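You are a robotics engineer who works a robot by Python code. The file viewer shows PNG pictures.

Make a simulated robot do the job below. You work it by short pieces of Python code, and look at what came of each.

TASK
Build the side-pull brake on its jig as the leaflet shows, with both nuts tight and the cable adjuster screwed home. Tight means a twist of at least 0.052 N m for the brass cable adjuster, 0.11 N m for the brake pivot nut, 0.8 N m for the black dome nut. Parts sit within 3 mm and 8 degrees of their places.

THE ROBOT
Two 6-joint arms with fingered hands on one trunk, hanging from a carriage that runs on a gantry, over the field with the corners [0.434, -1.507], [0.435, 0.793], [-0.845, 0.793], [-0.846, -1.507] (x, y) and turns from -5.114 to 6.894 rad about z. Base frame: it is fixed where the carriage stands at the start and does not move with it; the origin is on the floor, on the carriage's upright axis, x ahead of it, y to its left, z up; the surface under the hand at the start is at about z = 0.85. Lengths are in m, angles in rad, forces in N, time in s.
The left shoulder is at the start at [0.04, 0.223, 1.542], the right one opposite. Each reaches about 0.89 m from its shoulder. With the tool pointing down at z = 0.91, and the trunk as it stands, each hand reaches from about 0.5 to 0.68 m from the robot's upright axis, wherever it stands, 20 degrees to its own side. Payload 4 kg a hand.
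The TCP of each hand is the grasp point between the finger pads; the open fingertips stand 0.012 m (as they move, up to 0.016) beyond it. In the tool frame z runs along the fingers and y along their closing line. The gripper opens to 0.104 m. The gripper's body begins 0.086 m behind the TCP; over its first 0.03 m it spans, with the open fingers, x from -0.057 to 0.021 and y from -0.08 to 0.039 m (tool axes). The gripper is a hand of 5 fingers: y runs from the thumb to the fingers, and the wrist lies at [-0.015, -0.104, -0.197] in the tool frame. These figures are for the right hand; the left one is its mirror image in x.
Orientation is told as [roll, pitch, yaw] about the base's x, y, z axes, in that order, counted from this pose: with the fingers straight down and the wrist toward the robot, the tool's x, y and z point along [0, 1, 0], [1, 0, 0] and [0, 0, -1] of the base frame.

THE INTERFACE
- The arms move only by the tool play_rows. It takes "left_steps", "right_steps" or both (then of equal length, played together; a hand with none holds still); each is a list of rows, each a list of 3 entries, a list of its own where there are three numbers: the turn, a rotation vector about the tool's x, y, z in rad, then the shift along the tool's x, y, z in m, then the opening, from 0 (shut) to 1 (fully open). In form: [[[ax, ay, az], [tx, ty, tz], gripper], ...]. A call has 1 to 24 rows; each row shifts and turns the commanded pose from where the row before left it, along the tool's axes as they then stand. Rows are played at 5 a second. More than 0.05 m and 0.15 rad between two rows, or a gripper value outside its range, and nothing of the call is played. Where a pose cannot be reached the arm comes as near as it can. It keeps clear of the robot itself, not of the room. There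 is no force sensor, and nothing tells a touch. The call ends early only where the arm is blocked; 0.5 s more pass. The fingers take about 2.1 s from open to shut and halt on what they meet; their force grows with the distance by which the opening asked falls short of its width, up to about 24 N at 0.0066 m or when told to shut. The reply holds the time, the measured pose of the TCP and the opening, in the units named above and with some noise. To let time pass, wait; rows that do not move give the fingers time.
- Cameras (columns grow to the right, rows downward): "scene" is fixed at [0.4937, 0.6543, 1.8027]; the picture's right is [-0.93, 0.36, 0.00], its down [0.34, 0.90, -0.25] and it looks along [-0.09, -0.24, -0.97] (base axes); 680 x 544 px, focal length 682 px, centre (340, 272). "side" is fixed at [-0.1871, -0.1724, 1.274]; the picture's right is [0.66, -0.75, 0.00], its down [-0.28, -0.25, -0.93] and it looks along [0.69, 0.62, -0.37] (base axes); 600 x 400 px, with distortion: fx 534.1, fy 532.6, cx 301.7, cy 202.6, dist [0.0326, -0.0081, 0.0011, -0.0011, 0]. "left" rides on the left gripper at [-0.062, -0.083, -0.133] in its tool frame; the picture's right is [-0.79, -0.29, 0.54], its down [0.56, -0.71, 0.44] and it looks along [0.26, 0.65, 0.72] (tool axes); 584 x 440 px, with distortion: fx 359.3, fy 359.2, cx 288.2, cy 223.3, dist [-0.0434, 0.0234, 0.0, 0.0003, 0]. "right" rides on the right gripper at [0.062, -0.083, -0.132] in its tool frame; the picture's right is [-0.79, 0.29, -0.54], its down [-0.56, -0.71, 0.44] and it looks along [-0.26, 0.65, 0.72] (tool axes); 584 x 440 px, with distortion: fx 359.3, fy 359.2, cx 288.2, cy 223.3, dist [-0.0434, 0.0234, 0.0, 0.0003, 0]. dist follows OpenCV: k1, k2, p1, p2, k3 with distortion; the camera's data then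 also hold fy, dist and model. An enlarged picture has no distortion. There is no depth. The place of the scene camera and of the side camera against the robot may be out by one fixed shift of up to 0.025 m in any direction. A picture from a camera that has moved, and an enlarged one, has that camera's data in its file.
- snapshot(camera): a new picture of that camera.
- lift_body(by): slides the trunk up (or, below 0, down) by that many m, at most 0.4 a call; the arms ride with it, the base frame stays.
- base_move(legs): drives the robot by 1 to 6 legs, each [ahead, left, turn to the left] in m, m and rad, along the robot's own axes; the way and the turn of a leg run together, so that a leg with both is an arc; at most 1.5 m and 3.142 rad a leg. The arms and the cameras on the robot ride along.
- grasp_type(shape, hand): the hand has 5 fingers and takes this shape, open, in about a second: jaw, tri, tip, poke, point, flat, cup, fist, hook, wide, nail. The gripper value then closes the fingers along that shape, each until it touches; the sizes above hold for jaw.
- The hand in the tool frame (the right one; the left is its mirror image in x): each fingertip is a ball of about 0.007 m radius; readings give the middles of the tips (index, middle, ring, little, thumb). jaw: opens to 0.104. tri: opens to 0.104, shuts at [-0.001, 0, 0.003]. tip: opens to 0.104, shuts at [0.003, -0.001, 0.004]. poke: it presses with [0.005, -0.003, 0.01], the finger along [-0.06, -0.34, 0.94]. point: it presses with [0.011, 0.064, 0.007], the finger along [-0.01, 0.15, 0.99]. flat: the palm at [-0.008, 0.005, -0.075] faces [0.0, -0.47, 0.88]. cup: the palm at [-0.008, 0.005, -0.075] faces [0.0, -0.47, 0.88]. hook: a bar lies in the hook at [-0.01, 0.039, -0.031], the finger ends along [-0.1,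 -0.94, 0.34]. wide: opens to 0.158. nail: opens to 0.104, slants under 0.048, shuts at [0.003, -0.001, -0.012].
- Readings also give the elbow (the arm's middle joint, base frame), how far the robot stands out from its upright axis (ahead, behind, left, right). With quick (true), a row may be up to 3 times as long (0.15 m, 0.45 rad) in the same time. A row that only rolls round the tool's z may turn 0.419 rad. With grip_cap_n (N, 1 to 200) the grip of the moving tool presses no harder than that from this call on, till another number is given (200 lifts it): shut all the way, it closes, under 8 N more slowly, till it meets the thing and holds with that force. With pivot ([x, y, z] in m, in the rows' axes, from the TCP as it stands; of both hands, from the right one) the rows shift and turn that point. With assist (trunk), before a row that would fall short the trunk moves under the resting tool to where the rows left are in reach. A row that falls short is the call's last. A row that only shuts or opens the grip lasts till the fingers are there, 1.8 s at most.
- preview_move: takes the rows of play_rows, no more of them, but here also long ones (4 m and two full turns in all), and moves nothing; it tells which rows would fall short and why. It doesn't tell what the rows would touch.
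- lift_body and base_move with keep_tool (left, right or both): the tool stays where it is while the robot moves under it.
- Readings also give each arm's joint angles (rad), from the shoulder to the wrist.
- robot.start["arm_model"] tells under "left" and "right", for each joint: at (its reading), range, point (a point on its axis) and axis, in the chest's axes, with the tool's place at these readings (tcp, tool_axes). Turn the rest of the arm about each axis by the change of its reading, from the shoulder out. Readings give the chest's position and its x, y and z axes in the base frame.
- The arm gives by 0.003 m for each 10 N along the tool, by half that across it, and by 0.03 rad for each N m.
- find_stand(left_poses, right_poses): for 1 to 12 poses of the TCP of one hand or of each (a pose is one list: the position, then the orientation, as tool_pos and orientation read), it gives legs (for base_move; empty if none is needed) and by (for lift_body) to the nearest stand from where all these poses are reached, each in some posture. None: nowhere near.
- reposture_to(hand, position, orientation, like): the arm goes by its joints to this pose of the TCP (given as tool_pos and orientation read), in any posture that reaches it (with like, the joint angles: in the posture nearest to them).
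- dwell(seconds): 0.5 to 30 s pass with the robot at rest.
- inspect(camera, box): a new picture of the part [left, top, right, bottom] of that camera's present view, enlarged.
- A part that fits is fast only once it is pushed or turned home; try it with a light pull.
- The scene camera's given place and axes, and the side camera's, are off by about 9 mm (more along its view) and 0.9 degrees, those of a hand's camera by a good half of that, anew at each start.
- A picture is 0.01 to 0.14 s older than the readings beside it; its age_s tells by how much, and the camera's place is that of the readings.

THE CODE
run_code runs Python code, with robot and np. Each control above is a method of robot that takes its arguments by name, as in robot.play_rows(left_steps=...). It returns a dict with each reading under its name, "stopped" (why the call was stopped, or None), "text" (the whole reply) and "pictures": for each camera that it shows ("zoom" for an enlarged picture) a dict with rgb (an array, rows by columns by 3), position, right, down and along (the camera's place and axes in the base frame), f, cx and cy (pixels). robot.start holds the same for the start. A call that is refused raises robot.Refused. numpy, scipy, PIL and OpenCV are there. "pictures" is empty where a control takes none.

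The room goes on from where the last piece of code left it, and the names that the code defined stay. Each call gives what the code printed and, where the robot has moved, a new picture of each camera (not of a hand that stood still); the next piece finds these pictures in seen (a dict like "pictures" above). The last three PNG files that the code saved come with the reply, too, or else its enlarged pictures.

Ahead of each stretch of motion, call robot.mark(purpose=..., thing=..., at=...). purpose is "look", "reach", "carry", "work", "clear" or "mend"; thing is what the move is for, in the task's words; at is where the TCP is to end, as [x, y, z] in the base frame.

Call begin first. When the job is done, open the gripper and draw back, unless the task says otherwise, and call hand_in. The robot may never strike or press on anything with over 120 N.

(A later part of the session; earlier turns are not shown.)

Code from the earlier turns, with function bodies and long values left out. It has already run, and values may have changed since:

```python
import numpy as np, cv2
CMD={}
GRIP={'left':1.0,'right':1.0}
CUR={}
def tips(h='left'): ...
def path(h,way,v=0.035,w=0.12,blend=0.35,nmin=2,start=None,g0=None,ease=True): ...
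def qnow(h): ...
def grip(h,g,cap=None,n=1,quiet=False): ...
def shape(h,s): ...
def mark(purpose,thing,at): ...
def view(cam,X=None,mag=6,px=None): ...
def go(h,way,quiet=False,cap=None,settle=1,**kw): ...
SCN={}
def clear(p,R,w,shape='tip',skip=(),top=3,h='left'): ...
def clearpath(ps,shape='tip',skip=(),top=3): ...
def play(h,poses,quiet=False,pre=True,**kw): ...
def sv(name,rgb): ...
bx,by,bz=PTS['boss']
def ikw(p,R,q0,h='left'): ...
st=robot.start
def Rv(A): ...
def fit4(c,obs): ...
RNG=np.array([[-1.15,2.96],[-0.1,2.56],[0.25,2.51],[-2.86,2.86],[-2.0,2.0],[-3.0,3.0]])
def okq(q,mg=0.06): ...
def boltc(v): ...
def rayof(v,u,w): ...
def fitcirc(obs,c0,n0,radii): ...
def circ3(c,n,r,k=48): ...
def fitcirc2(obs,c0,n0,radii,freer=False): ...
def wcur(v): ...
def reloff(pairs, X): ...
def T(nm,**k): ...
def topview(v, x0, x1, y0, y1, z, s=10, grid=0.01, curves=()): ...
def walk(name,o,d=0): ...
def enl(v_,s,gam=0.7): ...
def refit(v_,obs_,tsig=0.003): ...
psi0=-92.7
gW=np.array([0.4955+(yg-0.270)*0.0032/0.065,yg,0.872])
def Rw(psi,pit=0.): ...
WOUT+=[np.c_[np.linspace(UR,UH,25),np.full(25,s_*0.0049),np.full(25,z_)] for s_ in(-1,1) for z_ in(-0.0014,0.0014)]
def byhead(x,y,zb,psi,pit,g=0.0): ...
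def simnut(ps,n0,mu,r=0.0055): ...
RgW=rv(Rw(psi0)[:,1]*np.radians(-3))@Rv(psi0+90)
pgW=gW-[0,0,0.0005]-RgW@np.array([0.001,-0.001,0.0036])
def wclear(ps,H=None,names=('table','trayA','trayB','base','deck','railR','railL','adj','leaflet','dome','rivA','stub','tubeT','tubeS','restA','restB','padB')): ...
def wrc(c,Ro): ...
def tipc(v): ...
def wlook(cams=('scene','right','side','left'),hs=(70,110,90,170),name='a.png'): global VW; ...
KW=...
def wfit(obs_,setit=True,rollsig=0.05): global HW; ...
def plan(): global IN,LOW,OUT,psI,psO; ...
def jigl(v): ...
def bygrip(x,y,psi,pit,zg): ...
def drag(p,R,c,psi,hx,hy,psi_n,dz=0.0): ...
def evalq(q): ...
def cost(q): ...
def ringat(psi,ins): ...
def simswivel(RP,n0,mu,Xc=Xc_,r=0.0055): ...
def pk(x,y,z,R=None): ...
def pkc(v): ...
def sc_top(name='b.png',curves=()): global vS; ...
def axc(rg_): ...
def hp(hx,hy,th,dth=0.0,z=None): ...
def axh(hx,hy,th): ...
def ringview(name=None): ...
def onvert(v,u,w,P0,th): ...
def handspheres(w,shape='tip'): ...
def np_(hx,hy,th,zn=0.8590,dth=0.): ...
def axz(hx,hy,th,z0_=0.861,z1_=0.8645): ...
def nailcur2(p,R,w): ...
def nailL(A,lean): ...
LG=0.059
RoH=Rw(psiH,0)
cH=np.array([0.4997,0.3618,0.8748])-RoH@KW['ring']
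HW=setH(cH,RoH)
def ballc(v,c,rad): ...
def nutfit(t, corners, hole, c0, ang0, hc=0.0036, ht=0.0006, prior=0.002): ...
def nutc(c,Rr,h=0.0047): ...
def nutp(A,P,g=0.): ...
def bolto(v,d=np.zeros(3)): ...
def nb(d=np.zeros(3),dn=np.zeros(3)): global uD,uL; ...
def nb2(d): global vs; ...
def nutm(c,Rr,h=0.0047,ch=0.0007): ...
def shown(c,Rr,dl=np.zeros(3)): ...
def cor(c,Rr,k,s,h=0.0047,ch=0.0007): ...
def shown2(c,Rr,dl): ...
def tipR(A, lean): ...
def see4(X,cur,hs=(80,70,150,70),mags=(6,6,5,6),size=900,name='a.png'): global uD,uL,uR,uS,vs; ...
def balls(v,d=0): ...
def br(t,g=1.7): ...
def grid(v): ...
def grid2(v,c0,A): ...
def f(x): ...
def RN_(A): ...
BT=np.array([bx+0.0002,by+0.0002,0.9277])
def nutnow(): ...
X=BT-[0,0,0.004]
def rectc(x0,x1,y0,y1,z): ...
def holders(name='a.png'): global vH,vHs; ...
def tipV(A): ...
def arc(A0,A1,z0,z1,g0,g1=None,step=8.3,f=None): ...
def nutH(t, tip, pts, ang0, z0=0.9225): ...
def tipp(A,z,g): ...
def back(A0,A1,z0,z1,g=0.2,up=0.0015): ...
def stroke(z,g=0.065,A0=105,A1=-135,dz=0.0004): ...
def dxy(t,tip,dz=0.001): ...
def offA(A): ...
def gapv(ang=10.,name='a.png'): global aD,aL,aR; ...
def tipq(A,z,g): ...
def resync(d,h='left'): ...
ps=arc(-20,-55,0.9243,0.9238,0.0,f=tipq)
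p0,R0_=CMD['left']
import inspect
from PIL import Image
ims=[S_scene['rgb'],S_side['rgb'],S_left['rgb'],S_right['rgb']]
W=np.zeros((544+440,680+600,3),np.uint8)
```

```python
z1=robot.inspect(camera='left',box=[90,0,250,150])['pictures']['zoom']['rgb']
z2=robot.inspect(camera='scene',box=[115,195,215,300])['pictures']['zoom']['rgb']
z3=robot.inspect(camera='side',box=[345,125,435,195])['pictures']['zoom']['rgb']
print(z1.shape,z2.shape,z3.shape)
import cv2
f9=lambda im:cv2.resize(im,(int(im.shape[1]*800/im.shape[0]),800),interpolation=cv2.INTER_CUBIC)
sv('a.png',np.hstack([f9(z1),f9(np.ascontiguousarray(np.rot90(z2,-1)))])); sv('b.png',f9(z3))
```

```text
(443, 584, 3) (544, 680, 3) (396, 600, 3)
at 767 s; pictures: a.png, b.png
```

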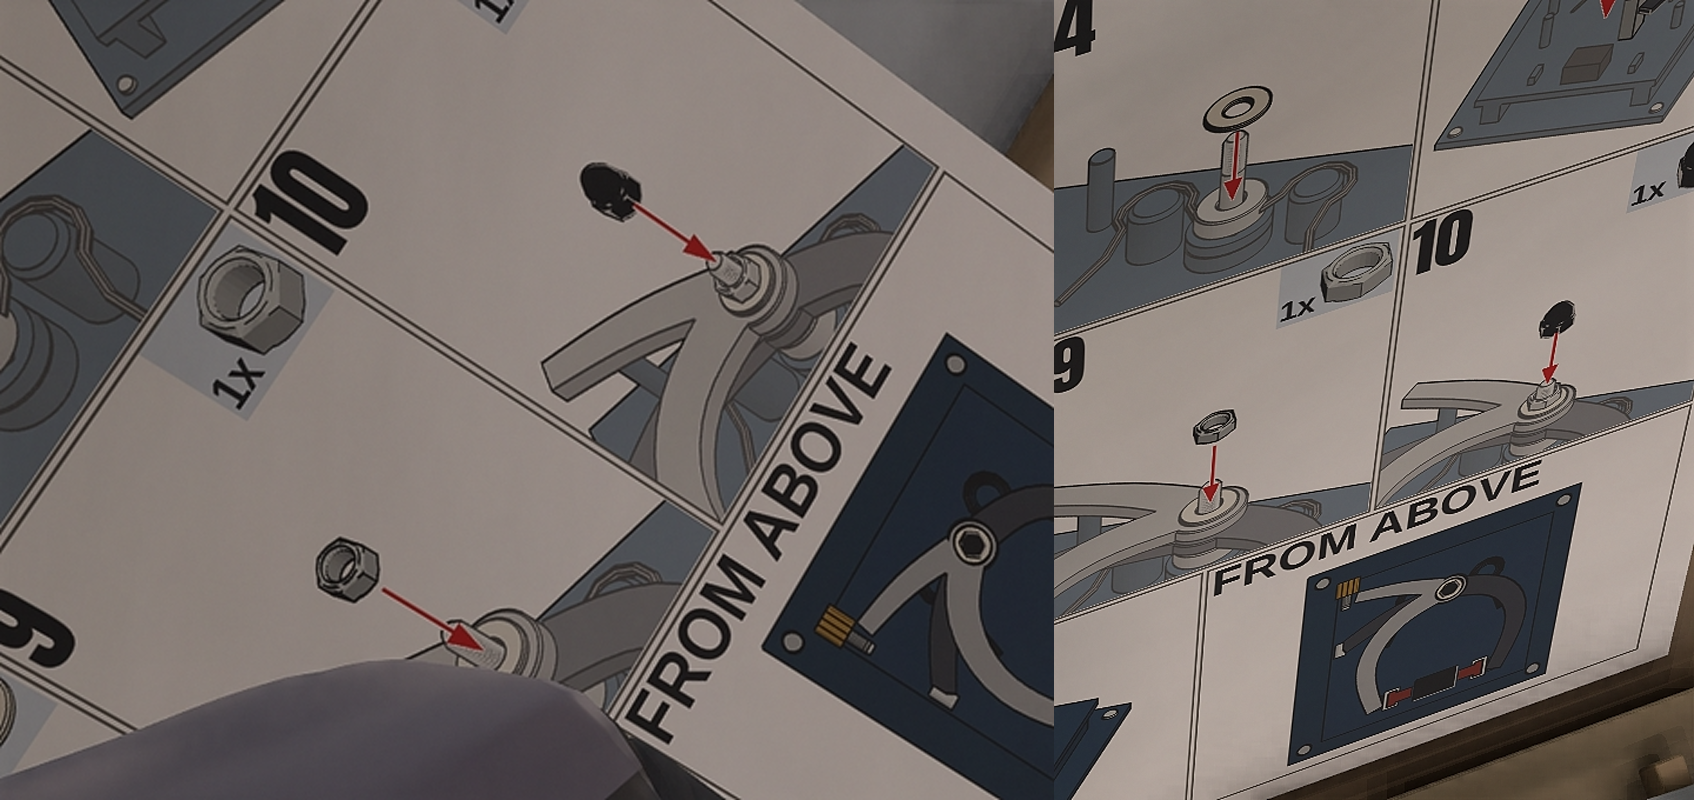

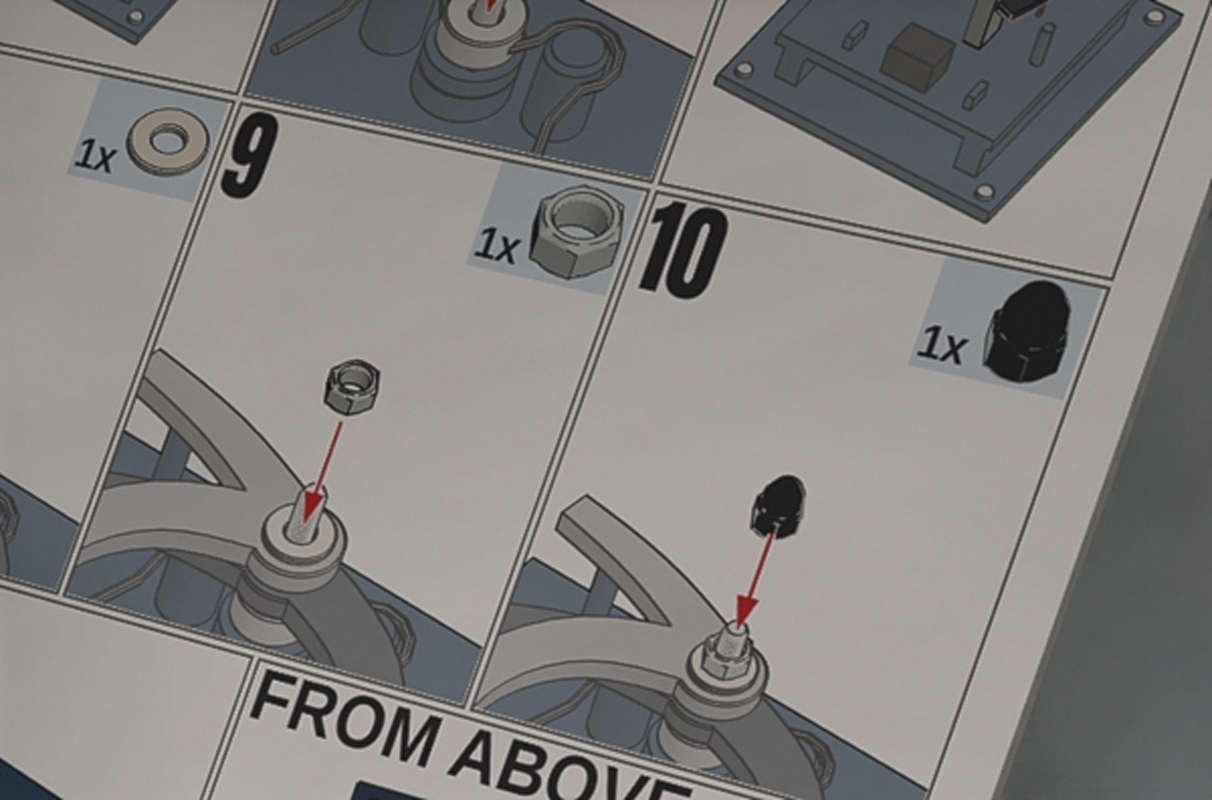

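```python
print(type(LG), type(st), (list(st.keys()) if isinstance(st,dict) else None))
for k in ['POSES','CUR','GRIP','PTS','OBS','DP']:
    v=globals()[k]; print(k,type(v),len(v) if hasattr(v,'__len__') else '')
print(GRIP,CUR)
print(tips('left'))
print(KW, HW, cH, RoH, gW, pgW, RgW, psi0)
print({k:(v if len(str(v))<200 else str(v)[:200]) for k,v in SCN.items()})
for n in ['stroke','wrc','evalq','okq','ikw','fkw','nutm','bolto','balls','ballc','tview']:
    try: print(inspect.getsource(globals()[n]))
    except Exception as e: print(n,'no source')
am=robot.start['arm_model']['left']; print([ (j['range']) for j in am['joints']] if 'joints' in am else am)
```

```text
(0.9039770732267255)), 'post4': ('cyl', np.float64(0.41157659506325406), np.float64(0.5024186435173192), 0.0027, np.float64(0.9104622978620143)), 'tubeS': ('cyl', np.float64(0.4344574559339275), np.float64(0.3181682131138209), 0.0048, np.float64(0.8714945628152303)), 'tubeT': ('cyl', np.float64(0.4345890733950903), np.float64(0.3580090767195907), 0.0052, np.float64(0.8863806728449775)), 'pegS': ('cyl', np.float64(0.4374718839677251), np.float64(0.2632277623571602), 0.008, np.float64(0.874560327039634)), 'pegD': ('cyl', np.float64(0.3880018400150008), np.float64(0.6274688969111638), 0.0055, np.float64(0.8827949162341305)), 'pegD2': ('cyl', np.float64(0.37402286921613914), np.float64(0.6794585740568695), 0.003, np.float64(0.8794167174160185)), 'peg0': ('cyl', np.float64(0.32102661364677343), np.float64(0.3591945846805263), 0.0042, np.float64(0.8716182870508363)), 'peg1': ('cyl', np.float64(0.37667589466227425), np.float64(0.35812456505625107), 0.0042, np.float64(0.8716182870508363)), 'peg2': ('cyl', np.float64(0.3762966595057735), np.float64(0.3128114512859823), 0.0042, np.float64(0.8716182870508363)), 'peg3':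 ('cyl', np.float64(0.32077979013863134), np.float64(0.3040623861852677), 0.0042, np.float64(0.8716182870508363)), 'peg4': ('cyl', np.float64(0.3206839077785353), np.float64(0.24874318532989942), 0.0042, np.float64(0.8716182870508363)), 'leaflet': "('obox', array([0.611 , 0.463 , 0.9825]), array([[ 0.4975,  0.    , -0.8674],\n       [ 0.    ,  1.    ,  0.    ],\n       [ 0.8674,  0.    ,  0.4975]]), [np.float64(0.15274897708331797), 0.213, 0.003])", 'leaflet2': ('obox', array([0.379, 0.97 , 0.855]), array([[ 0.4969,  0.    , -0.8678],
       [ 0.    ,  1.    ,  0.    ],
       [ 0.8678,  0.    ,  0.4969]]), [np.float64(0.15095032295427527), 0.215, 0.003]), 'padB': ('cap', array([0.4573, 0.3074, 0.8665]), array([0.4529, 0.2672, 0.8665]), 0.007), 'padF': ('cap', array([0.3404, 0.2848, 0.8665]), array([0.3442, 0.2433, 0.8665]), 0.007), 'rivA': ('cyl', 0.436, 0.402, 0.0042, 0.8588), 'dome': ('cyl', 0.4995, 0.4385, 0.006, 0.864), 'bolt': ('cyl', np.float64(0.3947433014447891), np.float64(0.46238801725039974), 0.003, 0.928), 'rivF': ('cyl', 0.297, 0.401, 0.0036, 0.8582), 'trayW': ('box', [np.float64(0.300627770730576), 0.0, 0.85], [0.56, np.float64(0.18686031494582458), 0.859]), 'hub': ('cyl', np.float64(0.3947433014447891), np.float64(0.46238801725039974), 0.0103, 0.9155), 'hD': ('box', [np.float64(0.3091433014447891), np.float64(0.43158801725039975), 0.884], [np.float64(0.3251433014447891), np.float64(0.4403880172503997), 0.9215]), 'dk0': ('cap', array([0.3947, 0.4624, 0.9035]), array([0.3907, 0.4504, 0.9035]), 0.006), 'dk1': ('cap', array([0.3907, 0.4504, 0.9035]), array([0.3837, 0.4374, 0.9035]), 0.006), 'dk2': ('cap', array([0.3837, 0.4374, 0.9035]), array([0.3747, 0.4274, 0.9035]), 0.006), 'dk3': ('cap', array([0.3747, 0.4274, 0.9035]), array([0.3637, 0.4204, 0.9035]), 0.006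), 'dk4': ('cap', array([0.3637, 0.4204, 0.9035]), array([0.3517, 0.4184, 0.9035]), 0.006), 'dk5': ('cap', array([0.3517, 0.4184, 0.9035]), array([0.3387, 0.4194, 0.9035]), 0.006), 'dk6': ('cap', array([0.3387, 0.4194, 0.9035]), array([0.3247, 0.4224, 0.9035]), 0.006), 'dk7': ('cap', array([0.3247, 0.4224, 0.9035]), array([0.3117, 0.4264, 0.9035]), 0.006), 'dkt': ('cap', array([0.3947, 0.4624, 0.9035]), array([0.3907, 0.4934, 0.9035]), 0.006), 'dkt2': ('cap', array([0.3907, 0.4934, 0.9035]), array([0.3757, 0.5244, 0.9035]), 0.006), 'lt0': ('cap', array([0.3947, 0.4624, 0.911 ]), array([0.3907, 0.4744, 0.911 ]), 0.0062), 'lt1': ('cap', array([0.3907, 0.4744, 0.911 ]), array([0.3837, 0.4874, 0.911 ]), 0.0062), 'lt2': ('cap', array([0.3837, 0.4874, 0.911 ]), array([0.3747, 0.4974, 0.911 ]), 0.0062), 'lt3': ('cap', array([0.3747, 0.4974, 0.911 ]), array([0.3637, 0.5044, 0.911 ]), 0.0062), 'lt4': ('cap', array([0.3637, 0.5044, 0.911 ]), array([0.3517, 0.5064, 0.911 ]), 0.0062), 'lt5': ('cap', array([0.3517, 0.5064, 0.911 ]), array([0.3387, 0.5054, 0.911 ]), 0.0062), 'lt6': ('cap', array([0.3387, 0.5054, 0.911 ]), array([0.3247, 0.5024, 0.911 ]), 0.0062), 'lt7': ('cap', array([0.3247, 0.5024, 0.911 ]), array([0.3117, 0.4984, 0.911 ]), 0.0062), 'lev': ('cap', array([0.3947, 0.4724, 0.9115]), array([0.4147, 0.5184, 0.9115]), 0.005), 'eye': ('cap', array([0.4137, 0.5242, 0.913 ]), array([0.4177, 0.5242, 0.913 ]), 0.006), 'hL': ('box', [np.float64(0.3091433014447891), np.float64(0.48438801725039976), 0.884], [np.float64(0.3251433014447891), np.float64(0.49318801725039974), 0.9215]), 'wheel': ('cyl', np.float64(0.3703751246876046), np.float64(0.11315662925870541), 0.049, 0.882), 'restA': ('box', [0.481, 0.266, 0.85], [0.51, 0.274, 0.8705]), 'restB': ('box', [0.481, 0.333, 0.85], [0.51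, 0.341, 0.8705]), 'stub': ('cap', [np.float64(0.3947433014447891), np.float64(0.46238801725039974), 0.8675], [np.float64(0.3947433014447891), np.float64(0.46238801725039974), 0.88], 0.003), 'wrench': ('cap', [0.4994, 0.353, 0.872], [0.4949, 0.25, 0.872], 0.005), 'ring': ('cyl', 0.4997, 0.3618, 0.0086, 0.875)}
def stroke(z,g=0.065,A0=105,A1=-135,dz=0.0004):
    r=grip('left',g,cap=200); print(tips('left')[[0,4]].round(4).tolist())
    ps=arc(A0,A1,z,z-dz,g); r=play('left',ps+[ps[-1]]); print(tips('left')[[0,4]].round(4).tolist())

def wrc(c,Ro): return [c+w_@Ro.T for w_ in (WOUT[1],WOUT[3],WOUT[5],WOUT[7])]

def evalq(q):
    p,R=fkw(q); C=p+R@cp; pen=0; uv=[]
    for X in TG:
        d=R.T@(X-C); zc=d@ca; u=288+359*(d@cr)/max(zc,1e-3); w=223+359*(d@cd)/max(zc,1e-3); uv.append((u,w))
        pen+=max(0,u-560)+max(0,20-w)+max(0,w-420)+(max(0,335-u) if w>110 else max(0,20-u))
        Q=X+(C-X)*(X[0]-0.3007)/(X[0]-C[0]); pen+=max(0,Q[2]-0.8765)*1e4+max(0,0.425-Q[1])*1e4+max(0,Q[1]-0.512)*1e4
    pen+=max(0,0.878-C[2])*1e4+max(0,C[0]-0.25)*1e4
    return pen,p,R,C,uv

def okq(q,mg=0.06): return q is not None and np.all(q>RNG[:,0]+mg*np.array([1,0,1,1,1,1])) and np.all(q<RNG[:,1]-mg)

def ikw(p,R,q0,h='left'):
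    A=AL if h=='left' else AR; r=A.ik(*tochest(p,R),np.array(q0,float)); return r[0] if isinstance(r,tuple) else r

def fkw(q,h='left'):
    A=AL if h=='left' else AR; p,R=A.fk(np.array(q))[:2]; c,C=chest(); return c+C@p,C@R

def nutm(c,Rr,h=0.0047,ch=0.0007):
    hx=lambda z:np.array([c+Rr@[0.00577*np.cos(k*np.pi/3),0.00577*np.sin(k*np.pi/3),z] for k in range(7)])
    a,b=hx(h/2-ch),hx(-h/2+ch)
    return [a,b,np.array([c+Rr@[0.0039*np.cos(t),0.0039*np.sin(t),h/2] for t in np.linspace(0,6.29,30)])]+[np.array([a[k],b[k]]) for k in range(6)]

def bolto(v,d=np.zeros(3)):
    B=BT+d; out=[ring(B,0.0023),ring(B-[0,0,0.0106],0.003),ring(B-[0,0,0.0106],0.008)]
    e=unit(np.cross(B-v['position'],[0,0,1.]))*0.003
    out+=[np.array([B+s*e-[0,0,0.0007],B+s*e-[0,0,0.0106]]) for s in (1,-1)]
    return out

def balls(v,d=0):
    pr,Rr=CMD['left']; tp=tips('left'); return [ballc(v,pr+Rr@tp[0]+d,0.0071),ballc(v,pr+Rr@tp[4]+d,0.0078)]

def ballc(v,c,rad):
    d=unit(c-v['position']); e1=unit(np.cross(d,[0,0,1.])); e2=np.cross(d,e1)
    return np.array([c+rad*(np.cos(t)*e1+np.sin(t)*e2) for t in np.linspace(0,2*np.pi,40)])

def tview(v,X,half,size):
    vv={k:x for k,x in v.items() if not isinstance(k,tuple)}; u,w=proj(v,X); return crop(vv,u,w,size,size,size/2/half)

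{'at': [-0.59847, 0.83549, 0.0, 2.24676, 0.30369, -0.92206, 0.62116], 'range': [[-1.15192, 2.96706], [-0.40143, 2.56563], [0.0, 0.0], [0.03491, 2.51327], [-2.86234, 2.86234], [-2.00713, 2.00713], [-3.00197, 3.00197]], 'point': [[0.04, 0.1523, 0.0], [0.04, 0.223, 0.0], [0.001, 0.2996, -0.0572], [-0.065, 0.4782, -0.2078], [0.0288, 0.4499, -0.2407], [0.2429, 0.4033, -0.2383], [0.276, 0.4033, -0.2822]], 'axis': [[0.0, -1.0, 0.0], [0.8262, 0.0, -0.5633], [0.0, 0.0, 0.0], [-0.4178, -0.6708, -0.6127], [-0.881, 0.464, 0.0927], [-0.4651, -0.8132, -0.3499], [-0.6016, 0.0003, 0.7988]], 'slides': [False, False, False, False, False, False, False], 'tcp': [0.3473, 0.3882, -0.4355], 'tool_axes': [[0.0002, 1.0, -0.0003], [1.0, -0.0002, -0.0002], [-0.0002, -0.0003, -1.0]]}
at 767 s; pictures: none, as the robot has not moved
```

```python
print(type(LG), str(LG)[:200]); print(str(st)[:1500])
print(GRIP,CUR)
print(tips('left'))
print(KW); print('HW',HW); print('cH',cH); print(RoH); print('gW',gW,'pgW',pgW); print(RgW,psi0)
print(RNG)
print(list(SCN.keys()))
```

```text
<class 'float'> 0.059
{'stopped': None, 'text': 'time_s: 0.0\nleft_tool_pos: [0.3466, 0.3876, 1.1068]\nleft_orientation: [0.0, 0.001, -0.001]\nleft_width: 0.1037\nleft_shape: jaw\nleft_fingertips: [[-0.0103, 0.0579, 0.0031], [0.0101, 0.0594, 0.004], [0.0314, 0.0591, 0.0004], [0.0544, 0.0551, -0.0172], [-0.0003, -0.0592, 0.0016]]\nleft_joint angles: [-0.599, 0.836, 0.0, 2.246, 0.304, -0.922, 0.621]\nleft_elbow: [-0.0659, 0.478, 1.3338]\nright_tool_pos: [0.6171, 0.0785, 0.9801]\nright_orientation: [-0.001, 0.0, 0.0]\nright_width: 0.1033\nright_shape: jaw\nright_fingertips: [[0.0112, 0.0577, 0.0025], [-0.0098, 0.0583, 0.0038], [-0.0308, 0.0591, 0.0002], [-0.0547, 0.0553, -0.0176], [-0.0003, -0.0592, 0.0024]]\nright_joint angles: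 [0.906, -0.379, 0.0, 0.154, 2.403, 0.559, -2.382]\nright_elbow: [0.3074, -0.0968, 1.3682]\ntrunk travel left (down, up): [-0.715, 0.085]\nrobot x, y, heading: [-0.0018, -0.0036, 0.003]\nstands out: [0.694, 0.137, 0.559, 0.295]\nchest position: [-0.0003, 0.0009, 1.541]\nchest axes: [[1.0, 0.0, 0.0], [0.0, 1.0, 0.0], [0.0, 0.0, 1.0]]', 'time_s': 0.0, 'left_tool_pos': [0.3466, 0.3876, 1.1068], 'left_orientation': [0.0, 0.001, -0.001], 'left_width': 0.1037, 'left_shape': 'jaw', 'left_fingertips': [[-0.0103, 0.0579, 0.0031], [0.0101, 0.0594, 0.004], [0.0314, 0.0591, 0.0004], [0.0544, 0.0551, -0.0172], [-0.0003, -0.0592, 0.0016]], 'left_joint angles': [-0.599, 0.836, 0.0, 2.246, 0.304, -0.922, 0.621], 'left_elbow': [-0.0659, 0.478, 1.3338], 'right_tool_pos': [0.6171, 0.0785, 0.9801
{'left': 0.25, 'right': 1.0} {'left': 'left330', 'right': 'right183e'}
[[-0.007   0.0202  0.0039]
 [ 0.0098 -0.0036 -0.0476]
 [ 0.0266 -0.008  -0.0548]
 [ 0.0419 -0.0094 -0.0618]
 [-0.0003 -0.021   0.0032]]
{'ring': array([-0.0473, -0.0002,  0.0028]), 'tp': array([0.0807, 0.0083, 0.0019]), 'tm': array([ 0.0833, -0.0022,  0.0019])}
HW (array([ 0.0117,  0.0002, -0.0067]), array([[-0.9847, -0.1745,  0.    ],
       [-0.1745,  0.9847,  0.    ],
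       [ 0.    ,  0.    , -1.    ]]))
cH [0.4982 0.3145 0.872 ]
[[-0.0361  0.9993  0.    ]
 [-0.9993 -0.0361  0.    ]
 [ 0.      0.      1.    ]]
gW [0.4977 0.3145 0.872 ] pgW [0.4987 0.3136 0.8751]
[[ 0.047   0.9989 -0.0025]
 [ 0.9975 -0.0471 -0.0523]
 [-0.0523 -0.     -0.9986]] -92.7
[[-1.15  2.96]
 [-0.1   2.56]
 [ 0.25  2.51]
 [-2.86  2.86]
 [-2.    2.  ]
 [-3.    3.  ]]
['table', 'trayA', 'trayB', 'base', 'deck', 'railR', 'railL', 'boss', 'bigR', 'bigL', 'block', 'wall', 'adj', 'post1', 'post2', 'post3', 'post4', 'tubeS', 'tubeT', 'pegS', 'pegD', 'pegD2', 'peg0', 'peg1', 'peg2', 'peg3', 'peg4', 'leaflet', 'leaflet2', 'padB', 'padF', 'rivA', 'dome', 'bolt', 'rivF', 'trayW', 'hub', 'hD', 'dk0', 'dk1', 'dk2', 'dk3', 'dk4', 'dk5', 'dk6', 'dk7', 'dkt', 'dkt2', 'lt0', 'lt1', 'lt2', 'lt3', 'lt4', 'lt5', 'lt6', 'lt7', 'lev', 'eye', 'hL', 'wheel', 'restA', 'restB', 'stub', 'wrench', 'ring']
at 767 s; pictures: none, as the robot has not moved
```

```python
def Rtri(A): return Rv(A)@Rv(-2.7).T@RgW
def wq(psi,r,z,q0,sgn=1):
    X=np.array([BT[0]+r*np.cos(np.radians(psi)),BT[1]+r*np.sin(np.radians(psi)),z])
    R=Rtri(psi+90*sgn); return ikw(X-R@np.array([0.001,0,0.003]),R,q0),X,R
for r in (0.063,0.075):
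    q0=qnow('left'); 
    for rngs in (range(-140,70,15),range(-140,-250,-15)):
        q=q0.copy()
        for psi in rngs:
            qq,X,R=wq(psi,r,0.922,q)
            if qq is None: print(r,psi,None); break
            q=qq; print(r,psi,np.round(q,2),okq(q))
```

```text
0.063 -140 [-0.65  1.09  1.96  1.47 -0.65 -0.87] True
0.063 -125 [-0.68  0.98  2.02  1.1  -0.59 -0.43] True
0.063 -110 [-0.65  0.81  2.05  0.73 -0.64 -0.05] True
0.063 -95 [-0.58  0.64  2.05  0.44 -0.75  0.24] True
0.063 -80 [-0.51  0.49  2.03  0.19 -0.87  0.48] True
0.063 -65 [-0.42  0.36  1.99 -0.02 -0.98  0.69] True
0.063 -50 [-0.33  0.27  1.92 -0.19 -1.1   0.9 ] True
0.063 -35 [-0.24  0.22  1.85 -0.33 -1.23  1.1 ] True
0.063 -20 [-0.15  0.19  1.76 -0.41 -1.36  1.31] True
0.063 -5 [-0.06  0.19  1.67 -0.45 -1.5   1.51] True
0.063 10 [ 0.02  0.2   1.57 -0.44 -1.64  1.71] True
0.063 25 [ 0.09  0.23  1.48 -0.39 -1.77  1.92] True
0.063 40 [ 0.15  0.27  1.4  -0.3  -1.89  2.13] True
0.063 55 [ 0.2   0.31  1.33 -0.17 -2.    2.36] False
0.063 -140 [-0.65  1.09  1.96  1.47 -0.65 -0.87] True
0.063 -155 [-0.56  1.1   1.87  1.66 -0.87 -1.23] True
0.063 -170 [-0.44  1.05  1.77  1.67 -1.15 -1.48] True
0.063 -185 [-0.3   0.97  1.68  1.59 -1.43 -1.7 ] True
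0.063 -200 [-0.16  0.87  1.59  1.46 -1.7  -1.91] True
0.063 -215 [-0.03  0.77  1.51  1.27 -1.92 -2.16] True
0.063 -230 [ 0.07  0.68  1.43  1.03 -2.01 -2.44] False
0.063 -245 [ 0.16  0.58  1.37  0.75 -2.01 -2.76] False
0.075 -140 [-0.7   1.11  1.99  1.44 -0.61 -0.84] True
0.075 -125 [-0.7   0.96  2.05  1.05 -0.59 -0.4 ] True
0.075 -110 [-0.65  0.77  2.07  0.69 -0.67 -0.04] True
0.075 -95 [-0.57  0.59  2.07  0.41 -0.78  0.22] True
0.075 -80 [-0.49  0.43  2.04  0.17 -0.9   0.44] True
0.075 -65 [-0.4   0.31  1.99 -0.04 -1.    0.65] True
0.075 -50 [-0.3   0.23  1.91 -0.22 -1.11  0.87] True
0.075 -35 [-0.21  0.19  1.83 -0.35 -1.23  1.09] True
0.075 -20 [-0.12  0.17  1.73 -0.43 -1.36  1.3 ] True
0.075 -5 [-0.03  0.18  1.63 -0.46 -1.5   1.51] True
0.075 10 [ 0.06  0.2   1.53 -0.44 -1.63  1.71] True
0.075 25 [ 0.13  0.24  1.43 -0.39 -1.76  1.91] True
0.075 40 [ 0.19  0.28  1.35 -0.3  -1.87  2.12] True
0.075 55 [ 0.23  0.33  1.29 -0.17 -1.97  2.35] False
0.075 -140 [-0.7   1.11  1.99  1.44 -0.61 -0.84] True
0.075 -155 [-0.62  1.14  1.9   1.67 -0.81 -1.22] True
0.075 -170 [-0.5   1.09  1.8   1.7  -1.09 -1.49] True
0.075 -185 [-0.35  1.01  1.7   1.63 -1.38 -1.71] True
0.075 -200 [-0.21  0.91  1.61  1.49 -1.66 -1.92] True
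0.075 -215 [-0.07  0.81  1.52  1.3  -1.9  -2.17] True
0.075 -230 [ 0.05  0.7   1.43  1.05 -2.01 -2.46] False
0.075 -245 [ 0.15  0.61  1.35  0.76 -2.01 -2.78] False
at 767 s; pictures: none, as the robot has not moved
```

```python
v=view('left',np.array([0.355,0.435,0.9075]),2.2)
cur=[np.array([[SCN[k][1][0],SCN[k][1][1],0.9075] for k in ('dk0','dk1','dk2','dk3','dk4','dk5','dk6','dk7')]),rectc(bx-0.0856,bx-0.0696,by-0.022,by-0.0308,0.9215)]
im=topview(v,0.30,0.41,0.405,0.48,0.9075,11,curves=cur); sv('a.png',im)
print({k:SCN[k] for k in ('post1','post2','post3','post4','bigR','bigL','block')})
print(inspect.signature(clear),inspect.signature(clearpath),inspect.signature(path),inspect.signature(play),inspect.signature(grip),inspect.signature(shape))
```

```text
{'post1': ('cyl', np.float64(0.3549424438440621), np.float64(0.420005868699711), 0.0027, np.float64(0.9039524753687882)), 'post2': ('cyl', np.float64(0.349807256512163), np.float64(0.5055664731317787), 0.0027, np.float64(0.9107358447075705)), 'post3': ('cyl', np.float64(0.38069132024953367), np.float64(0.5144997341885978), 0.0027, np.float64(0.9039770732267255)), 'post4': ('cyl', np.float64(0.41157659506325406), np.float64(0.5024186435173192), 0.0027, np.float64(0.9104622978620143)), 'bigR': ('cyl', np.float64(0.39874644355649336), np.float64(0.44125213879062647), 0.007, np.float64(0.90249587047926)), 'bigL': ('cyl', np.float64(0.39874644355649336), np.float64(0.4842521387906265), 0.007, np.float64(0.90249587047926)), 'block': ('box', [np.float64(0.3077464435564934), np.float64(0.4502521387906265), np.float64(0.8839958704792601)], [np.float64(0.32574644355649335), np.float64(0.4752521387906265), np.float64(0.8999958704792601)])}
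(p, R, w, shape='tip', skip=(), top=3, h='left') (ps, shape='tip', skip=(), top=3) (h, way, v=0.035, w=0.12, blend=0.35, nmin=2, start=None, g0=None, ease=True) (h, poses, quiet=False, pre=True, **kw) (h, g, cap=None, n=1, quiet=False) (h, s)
at 767 s; pictures: a.png
```

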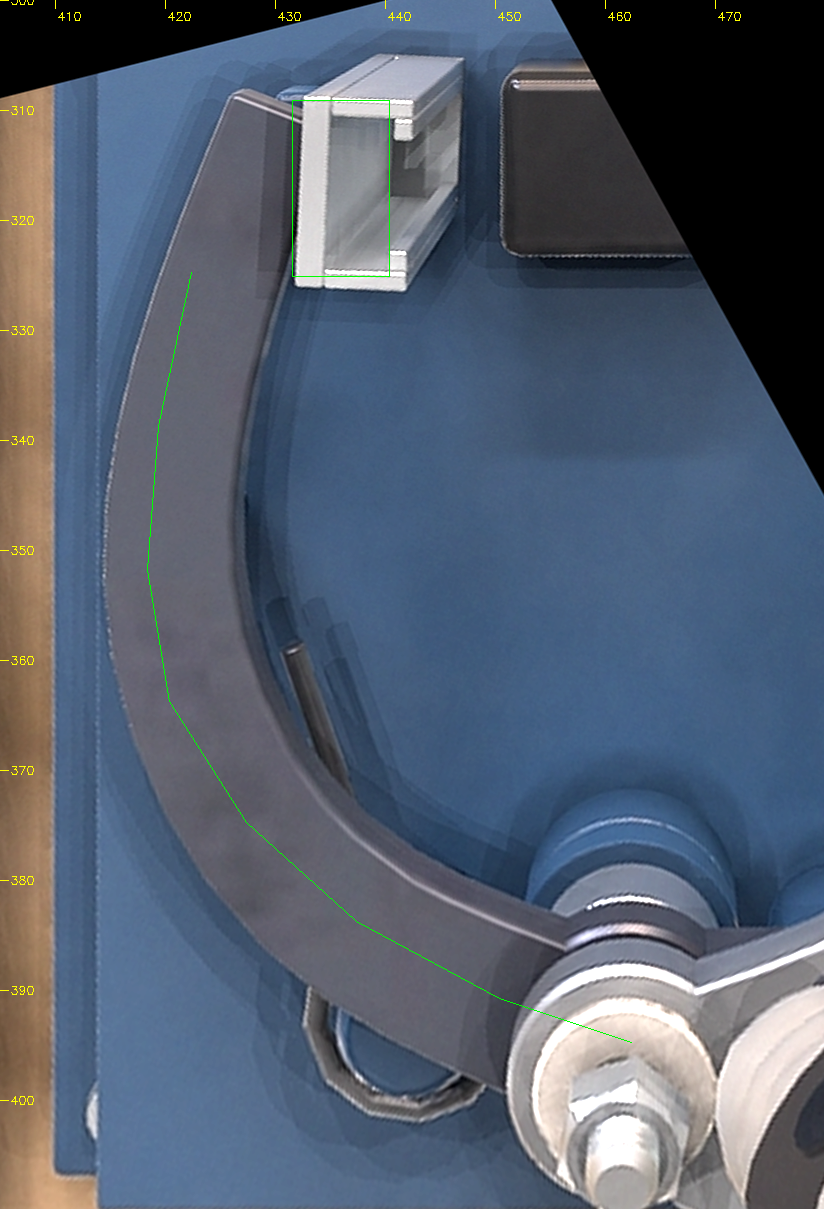

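```python
OFF=np.array([0.0012,-0.0004,0.0005])
ti=tips('left')[0]
def idx(X,A,g=0.25): R=tipV(A); return (np.asarray(X)-OFF*0-R@ti,R,g)
for A in (-55,-65):
    for X in ([0.352,0.439,0.906],[0.352,0.429,0.906]):
        p,R,g=idx(X,A); print(A,X,(p+R@tips('left')[4]).round(4),clear(p,R,0.026,'tip',top=4), np.round(ikw(p,R,qnow('left')),2))
```

```text
-55 [0.352, 0.439, 0.906] [0.3238 0.4697 0.9067] [(-1.6, 'thumb', 'block'), (0.5, 'thumb', 'hL'), (6.2, 'index', 'dk4'), (6.8, 'index', 'dk5')] [-0.76  1.12  1.92  1.35 -0.42 -0.68]
-55 [0.352, 0.429, 0.906] [0.3238 0.4597 0.9067] [(-2.7, 'index', 'dk4'), (-2.5, 'index', 'dk5'), (-1.6, 'thumb', 'block'), (-0.3, 'index', 'post1')] [-0.75  1.08  1.95  1.27 -0.45 -0.64]
-65 [0.352, 0.439, 0.906] [0.3295 0.4742 0.9067] [(-4.0, 'thumb', 'hL'), (-0.5, 'thumb', 'block'), (6.0, 'index', 'dk4'), (6.5, 'index', 'dk5')] [-0.67  1.12  1.86  1.58 -0.57 -1.01]
-65 [0.352, 0.429, 0.906] [0.3295 0.4642 0.9067] [(-2.6, 'index', 'dk4'), (-2.5, 'index', 'dk5'), (-0.5, 'thumb', 'block'), (-0.3, 'index', 'post1')] [-0.67  1.1   1.89  1.51 -0.58 -0.96]
at 767 s; pictures: none, as the robot has not moved
```

```python
ti=np.array([-0.0056,0.0092,0.004])
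for A in (-40,-55,-70):
    for X in ([0.356,0.440,0.906],[0.356,0.4295,0.906]):
        p,R,g=idx(X,A,0.05); print(A,X,clear(p,R,0.005,'tip',top=5), np.round(ikw(p,R,qnow('left')),2))
```

```text
-40 [0.356, 0.44, 0.906] [(5.3, 'index', 'dk3'), (5.6, 'index', 'dk4'), (7.2, 'index', 'dk5'), (7.3, 'index', 'dk2'), (7.5, 'thumb', 'block')] [-0.76  0.96  1.96  0.83 -0.43 -0.13]
-40 [0.356, 0.4295, 0.906] [(-4.2, 'index', 'dk4'), (-2.7, 'index', 'dk5'), (-2.1, 'index', 'dk3'), (-1.7, 'index', 'post1'), (0.3, 'thumb', 'hD')] [-0.75  0.92  1.98  0.79 -0.47 -0.13]
-55 [0.356, 0.44, 0.906] [(5.3, 'index', 'dk4'), (5.4, 'index', 'dk3'), (7.1, 'index', 'dk5'), (7.7, 'index', 'dk2'), (8.4, 'index', 'post1')] [-0.69  1.05  1.92  1.29 -0.5  -0.66]
-55 [0.356, 0.4295, 0.906] [(-4.1, 'index', 'dk4'), (-2.7, 'index', 'dk5'), (-2.0, 'index', 'dk3'), (-1.6, 'index', 'post1'), (5.5, 'index', 'dk6')] [-0.69  1.02  1.94  1.23 -0.53 -0.62]
-70 [0.356, 0.44, 0.906] [(5.3, 'index', 'dk4'), (5.6, 'index', 'dk3'), (6.7, 'index', 'dk5'), (8.1, 'index', 'post1'), (8.4, 'index', 'dk2')] [-0.57  1.05  1.84  1.55 -0.72 -1.08]
-70 [0.356, 0.4295, 0.906] [(-3.8, 'index', 'dk4'), (-2.6, 'index', 'dk5'), (-1.5, 'index', 'dk3'), (-1.4, 'index', 'post1'), (5.3, 'index', 'dk6')] [-0.58  1.03  1.87  1.5  -0.73 -1.04]
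at 767 s; pictures: none, as the robot has not moved
```

```python
A=-60
w=[idx([0.357,0.441,0.930],A,0.05),idx([0.356,0.440,0.9125],A,0.05),idx([0.356,0.4385,0.906],A,0.05)]
ps=path('left',w,v=0.018)
print(clearpath(ps,'tip',top=4))
mark('mend','dark arm',w[-1][0])
r=go('left',w,v=0.018)
print(tips('left')[[0,4]].round(4))
X=np.array([0.35,0.432,0.906]); see4(X,lambda v:balls(v),hs=(200,150,330,150),mags=(4,4,2,5),size=700)
```

```text
[(3.9, 'index', 'dk4', 5), (4.2, 'index', 'dk3', 5), (5.6, 'index', 'dk5', 5), (6.9, 'index', 'post1', 5)]
left331 t 768.4 cmd [0.3531 0.4489 0.91  ] rpy [ -0.1  -0.3 -43. ] w 0.0031 | read-cmd [ 0.3 -1.4  0.2] fk-cmd [ 1.7 -3.1  0.9] rot [-6. -3.  3.] 
[[-0.0061  0.0082  0.0038]
 [-0.0004 -0.0112  0.0035]]
at 768 s; pictures: scene, left, side, a.png
```

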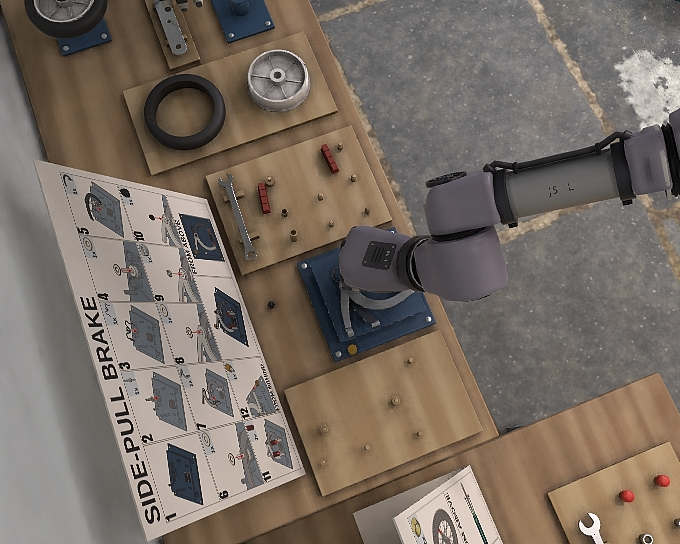

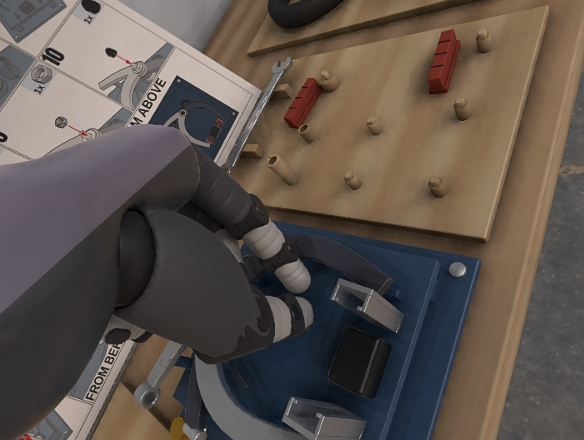

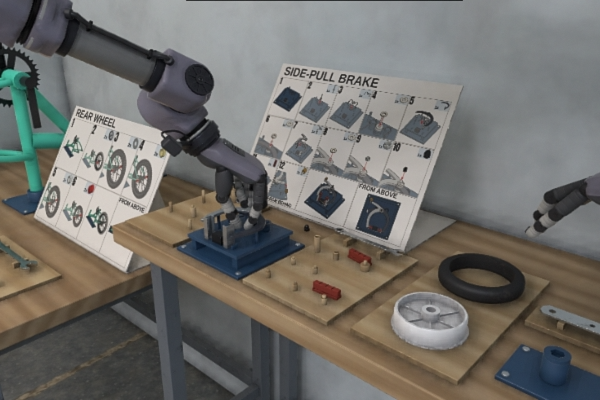

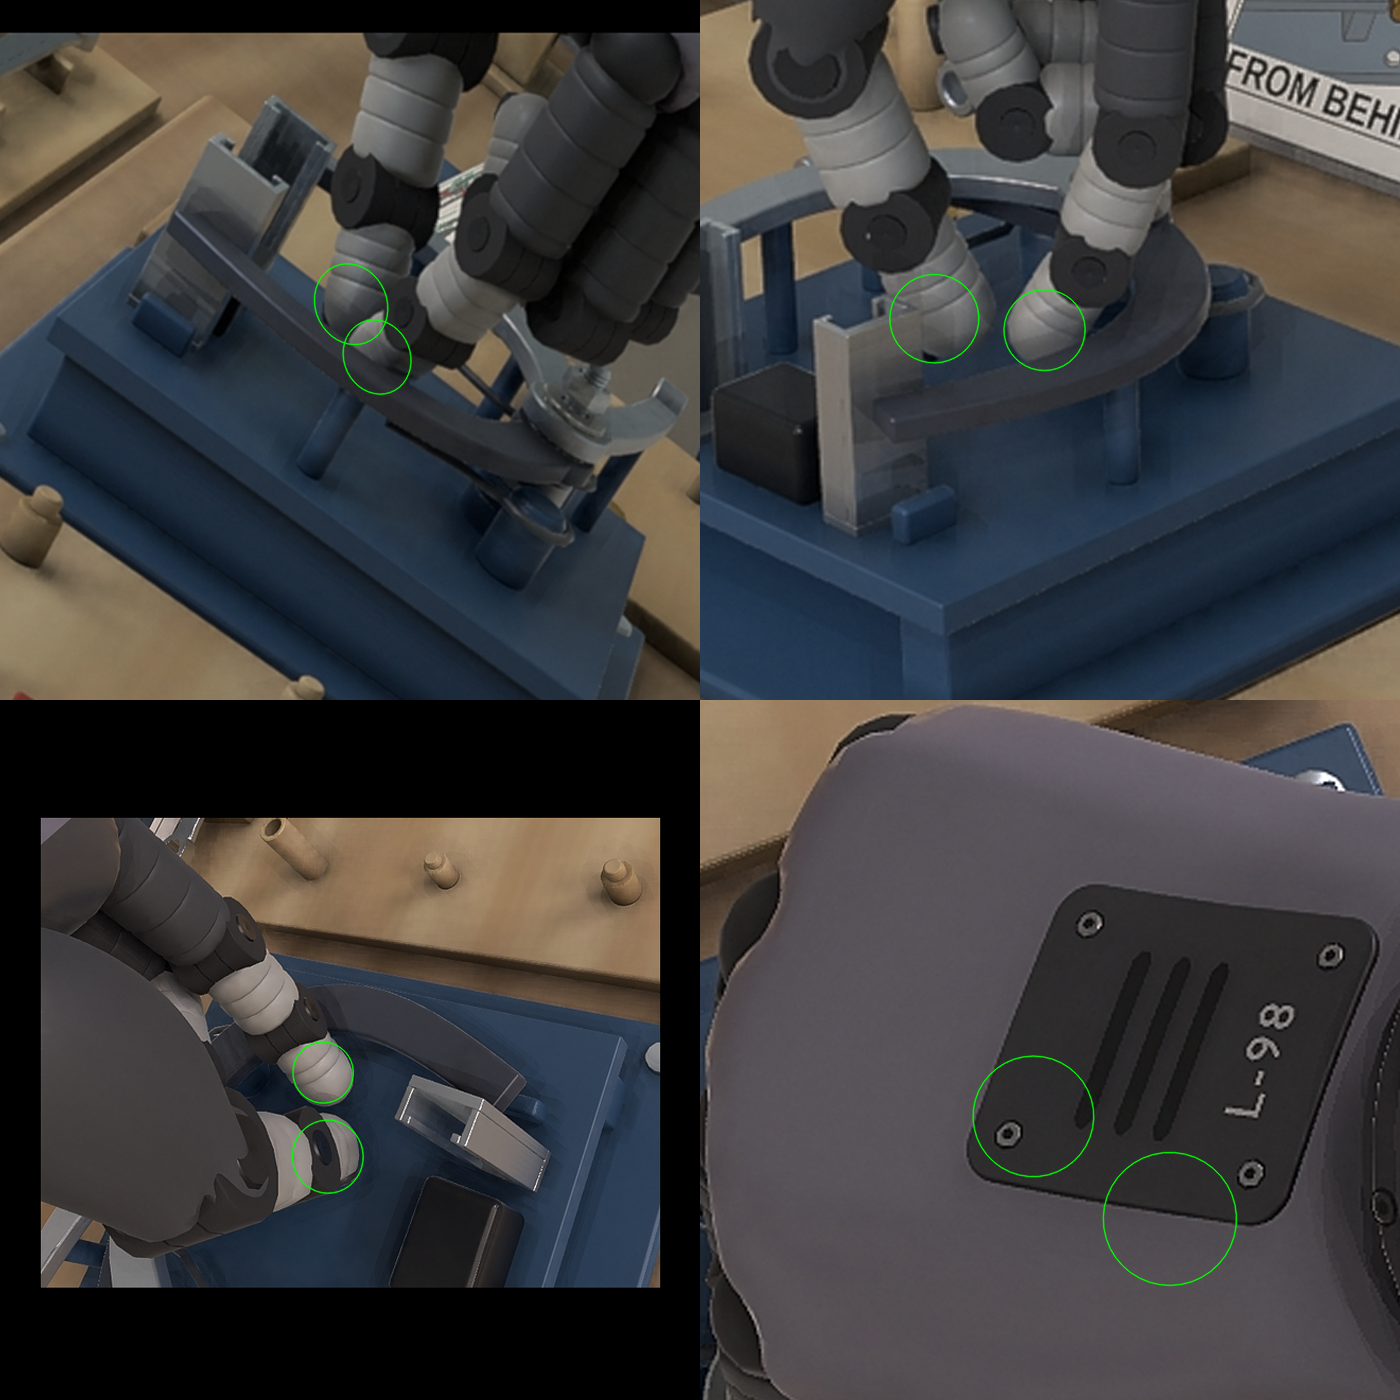

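```python
p,R=CMD['left']
r=go('left',[(p+[0.0005,-0.004,0],R,0.05)],v=0.0015,settle=2)
print(tips('left')[[0,4]].round(4))
holders()
```

```text
left332 t 769.8 cmd [0.3536 0.4449 0.91  ] rpy [ -0.1  -0.3 -43. ] w 0.0027 | read-cmd [ 0.4 -2.2 -0.8] fk-cmd [ 0.7 -2.7  0.6] rot [-6. -3.  3.] 
[[-0.0061  0.0087  0.0047]
 [-0.0001 -0.0108  0.0043]]
at 771 s; pictures: scene, left, side, a.png
```

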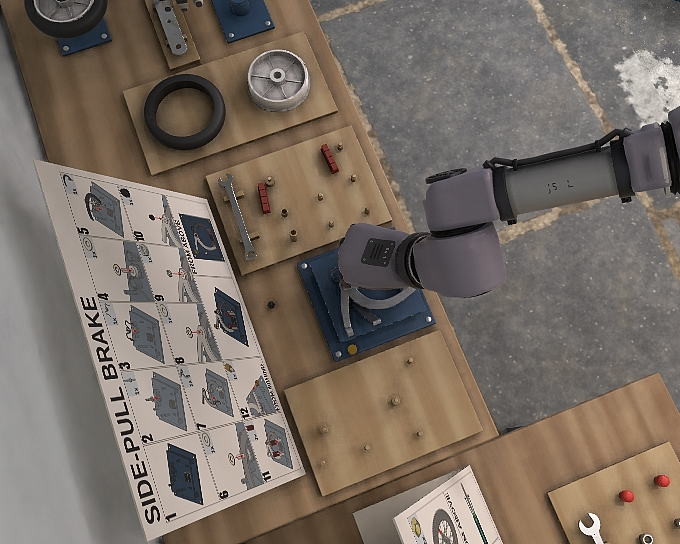

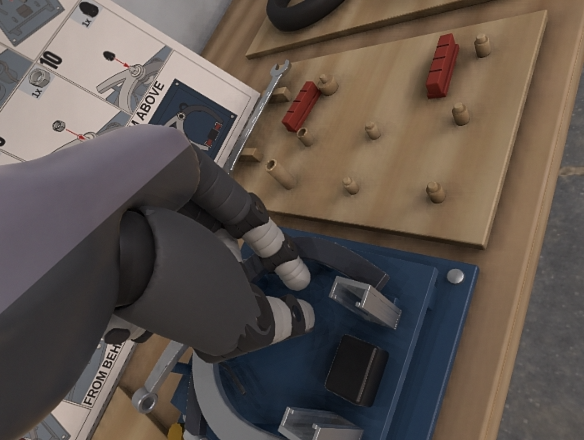

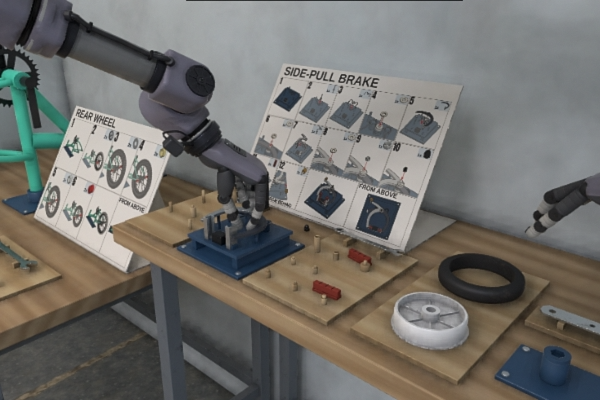

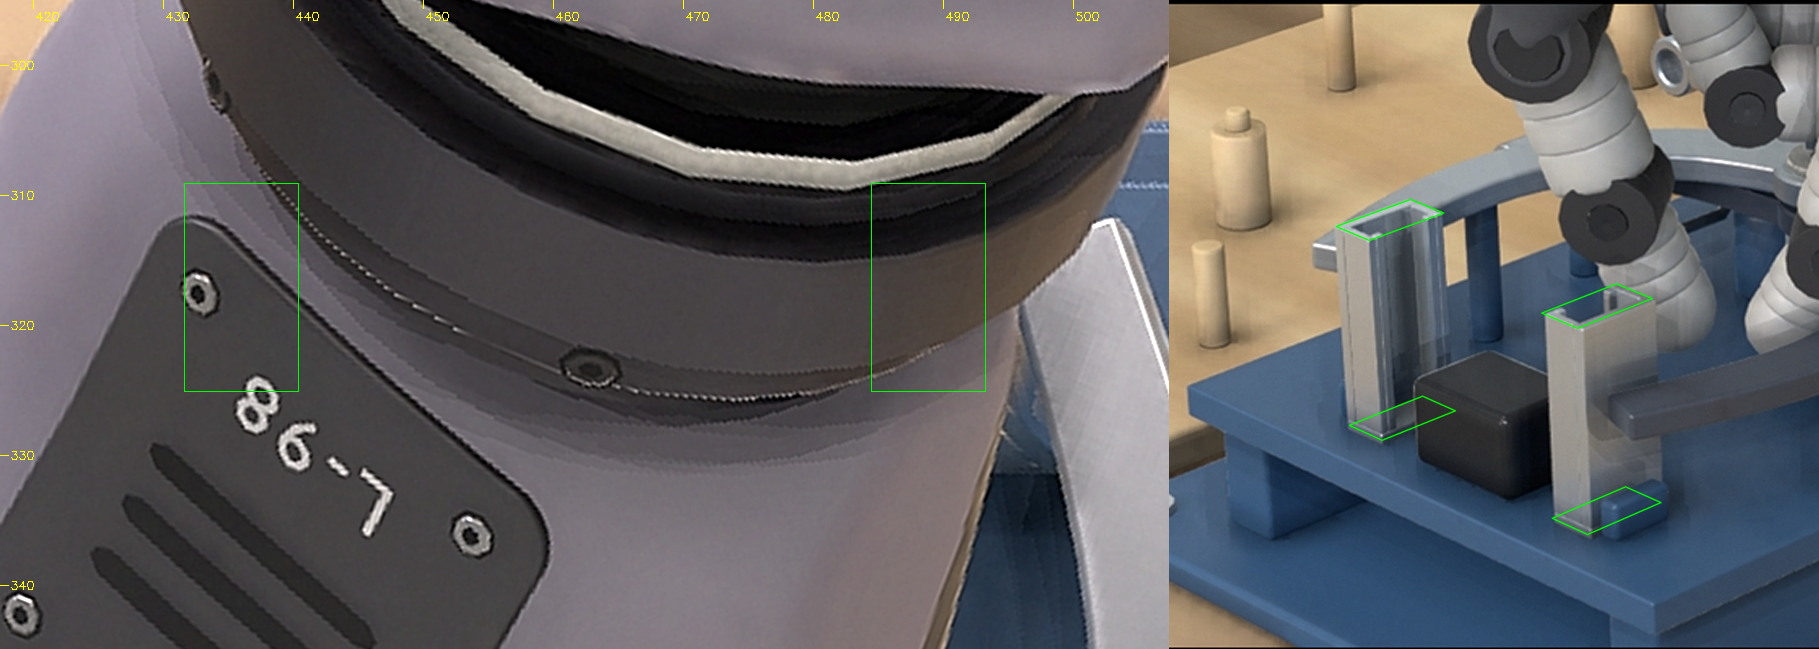

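```python
v=view('scene',np.array([0.497,0.30,0.873]),4.5)
cur=wrc(cH,RoH)
im=topview(v,0.445,0.52,0.22,0.38,0.8735,11,curves=cur); sv('a.png',im)
print([ (w_[:,0].min().round(4),w_[:,0].max().round(4),w_[:,1].min().round(4),w_[:,1].max().round(4),w_[0,2].round(4)) for w_ in WOUT])
```

```text
[(np.float64(0.0635), np.float64(0.0855), np.float64(-0.0105), np.float64(0.0115), np.float64(-0.002)), (np.float64(0.0635), np.float64(0.0855), np.float64(-0.0105), np.float64(0.0115), np.float64(0.002)), (np.float64(-0.0558), np.float64(-0.0388), np.float64(-0.0085), np.float64(0.0085), np.float64(-0.0027)), (np.float64(-0.0558), np.float64(-0.0388), np.float64(-0.0085), np.float64(0.0085), np.float64(0.0027)), (np.float64(-0.0473), np.float64(0.0745), np.float64(-0.0049), np.float64(-0.0049), np.float64(-0.0014)), (np.float64(-0.0473), np.float64(0.0745), np.float64(-0.0049), np.float64(-0.0049), np.float64(0.0014)), (np.float64(-0.0473), np.float64(0.0745), np.float64(0.0049), np.float64(0.0049), np.float64(-0.0014)), (np.float64(-0.0473), np.float64(0.0745), np.float64(0.0049), np.float64(0.0049), np.float64(0.0014))]
at 775 s; pictures: a.png
```

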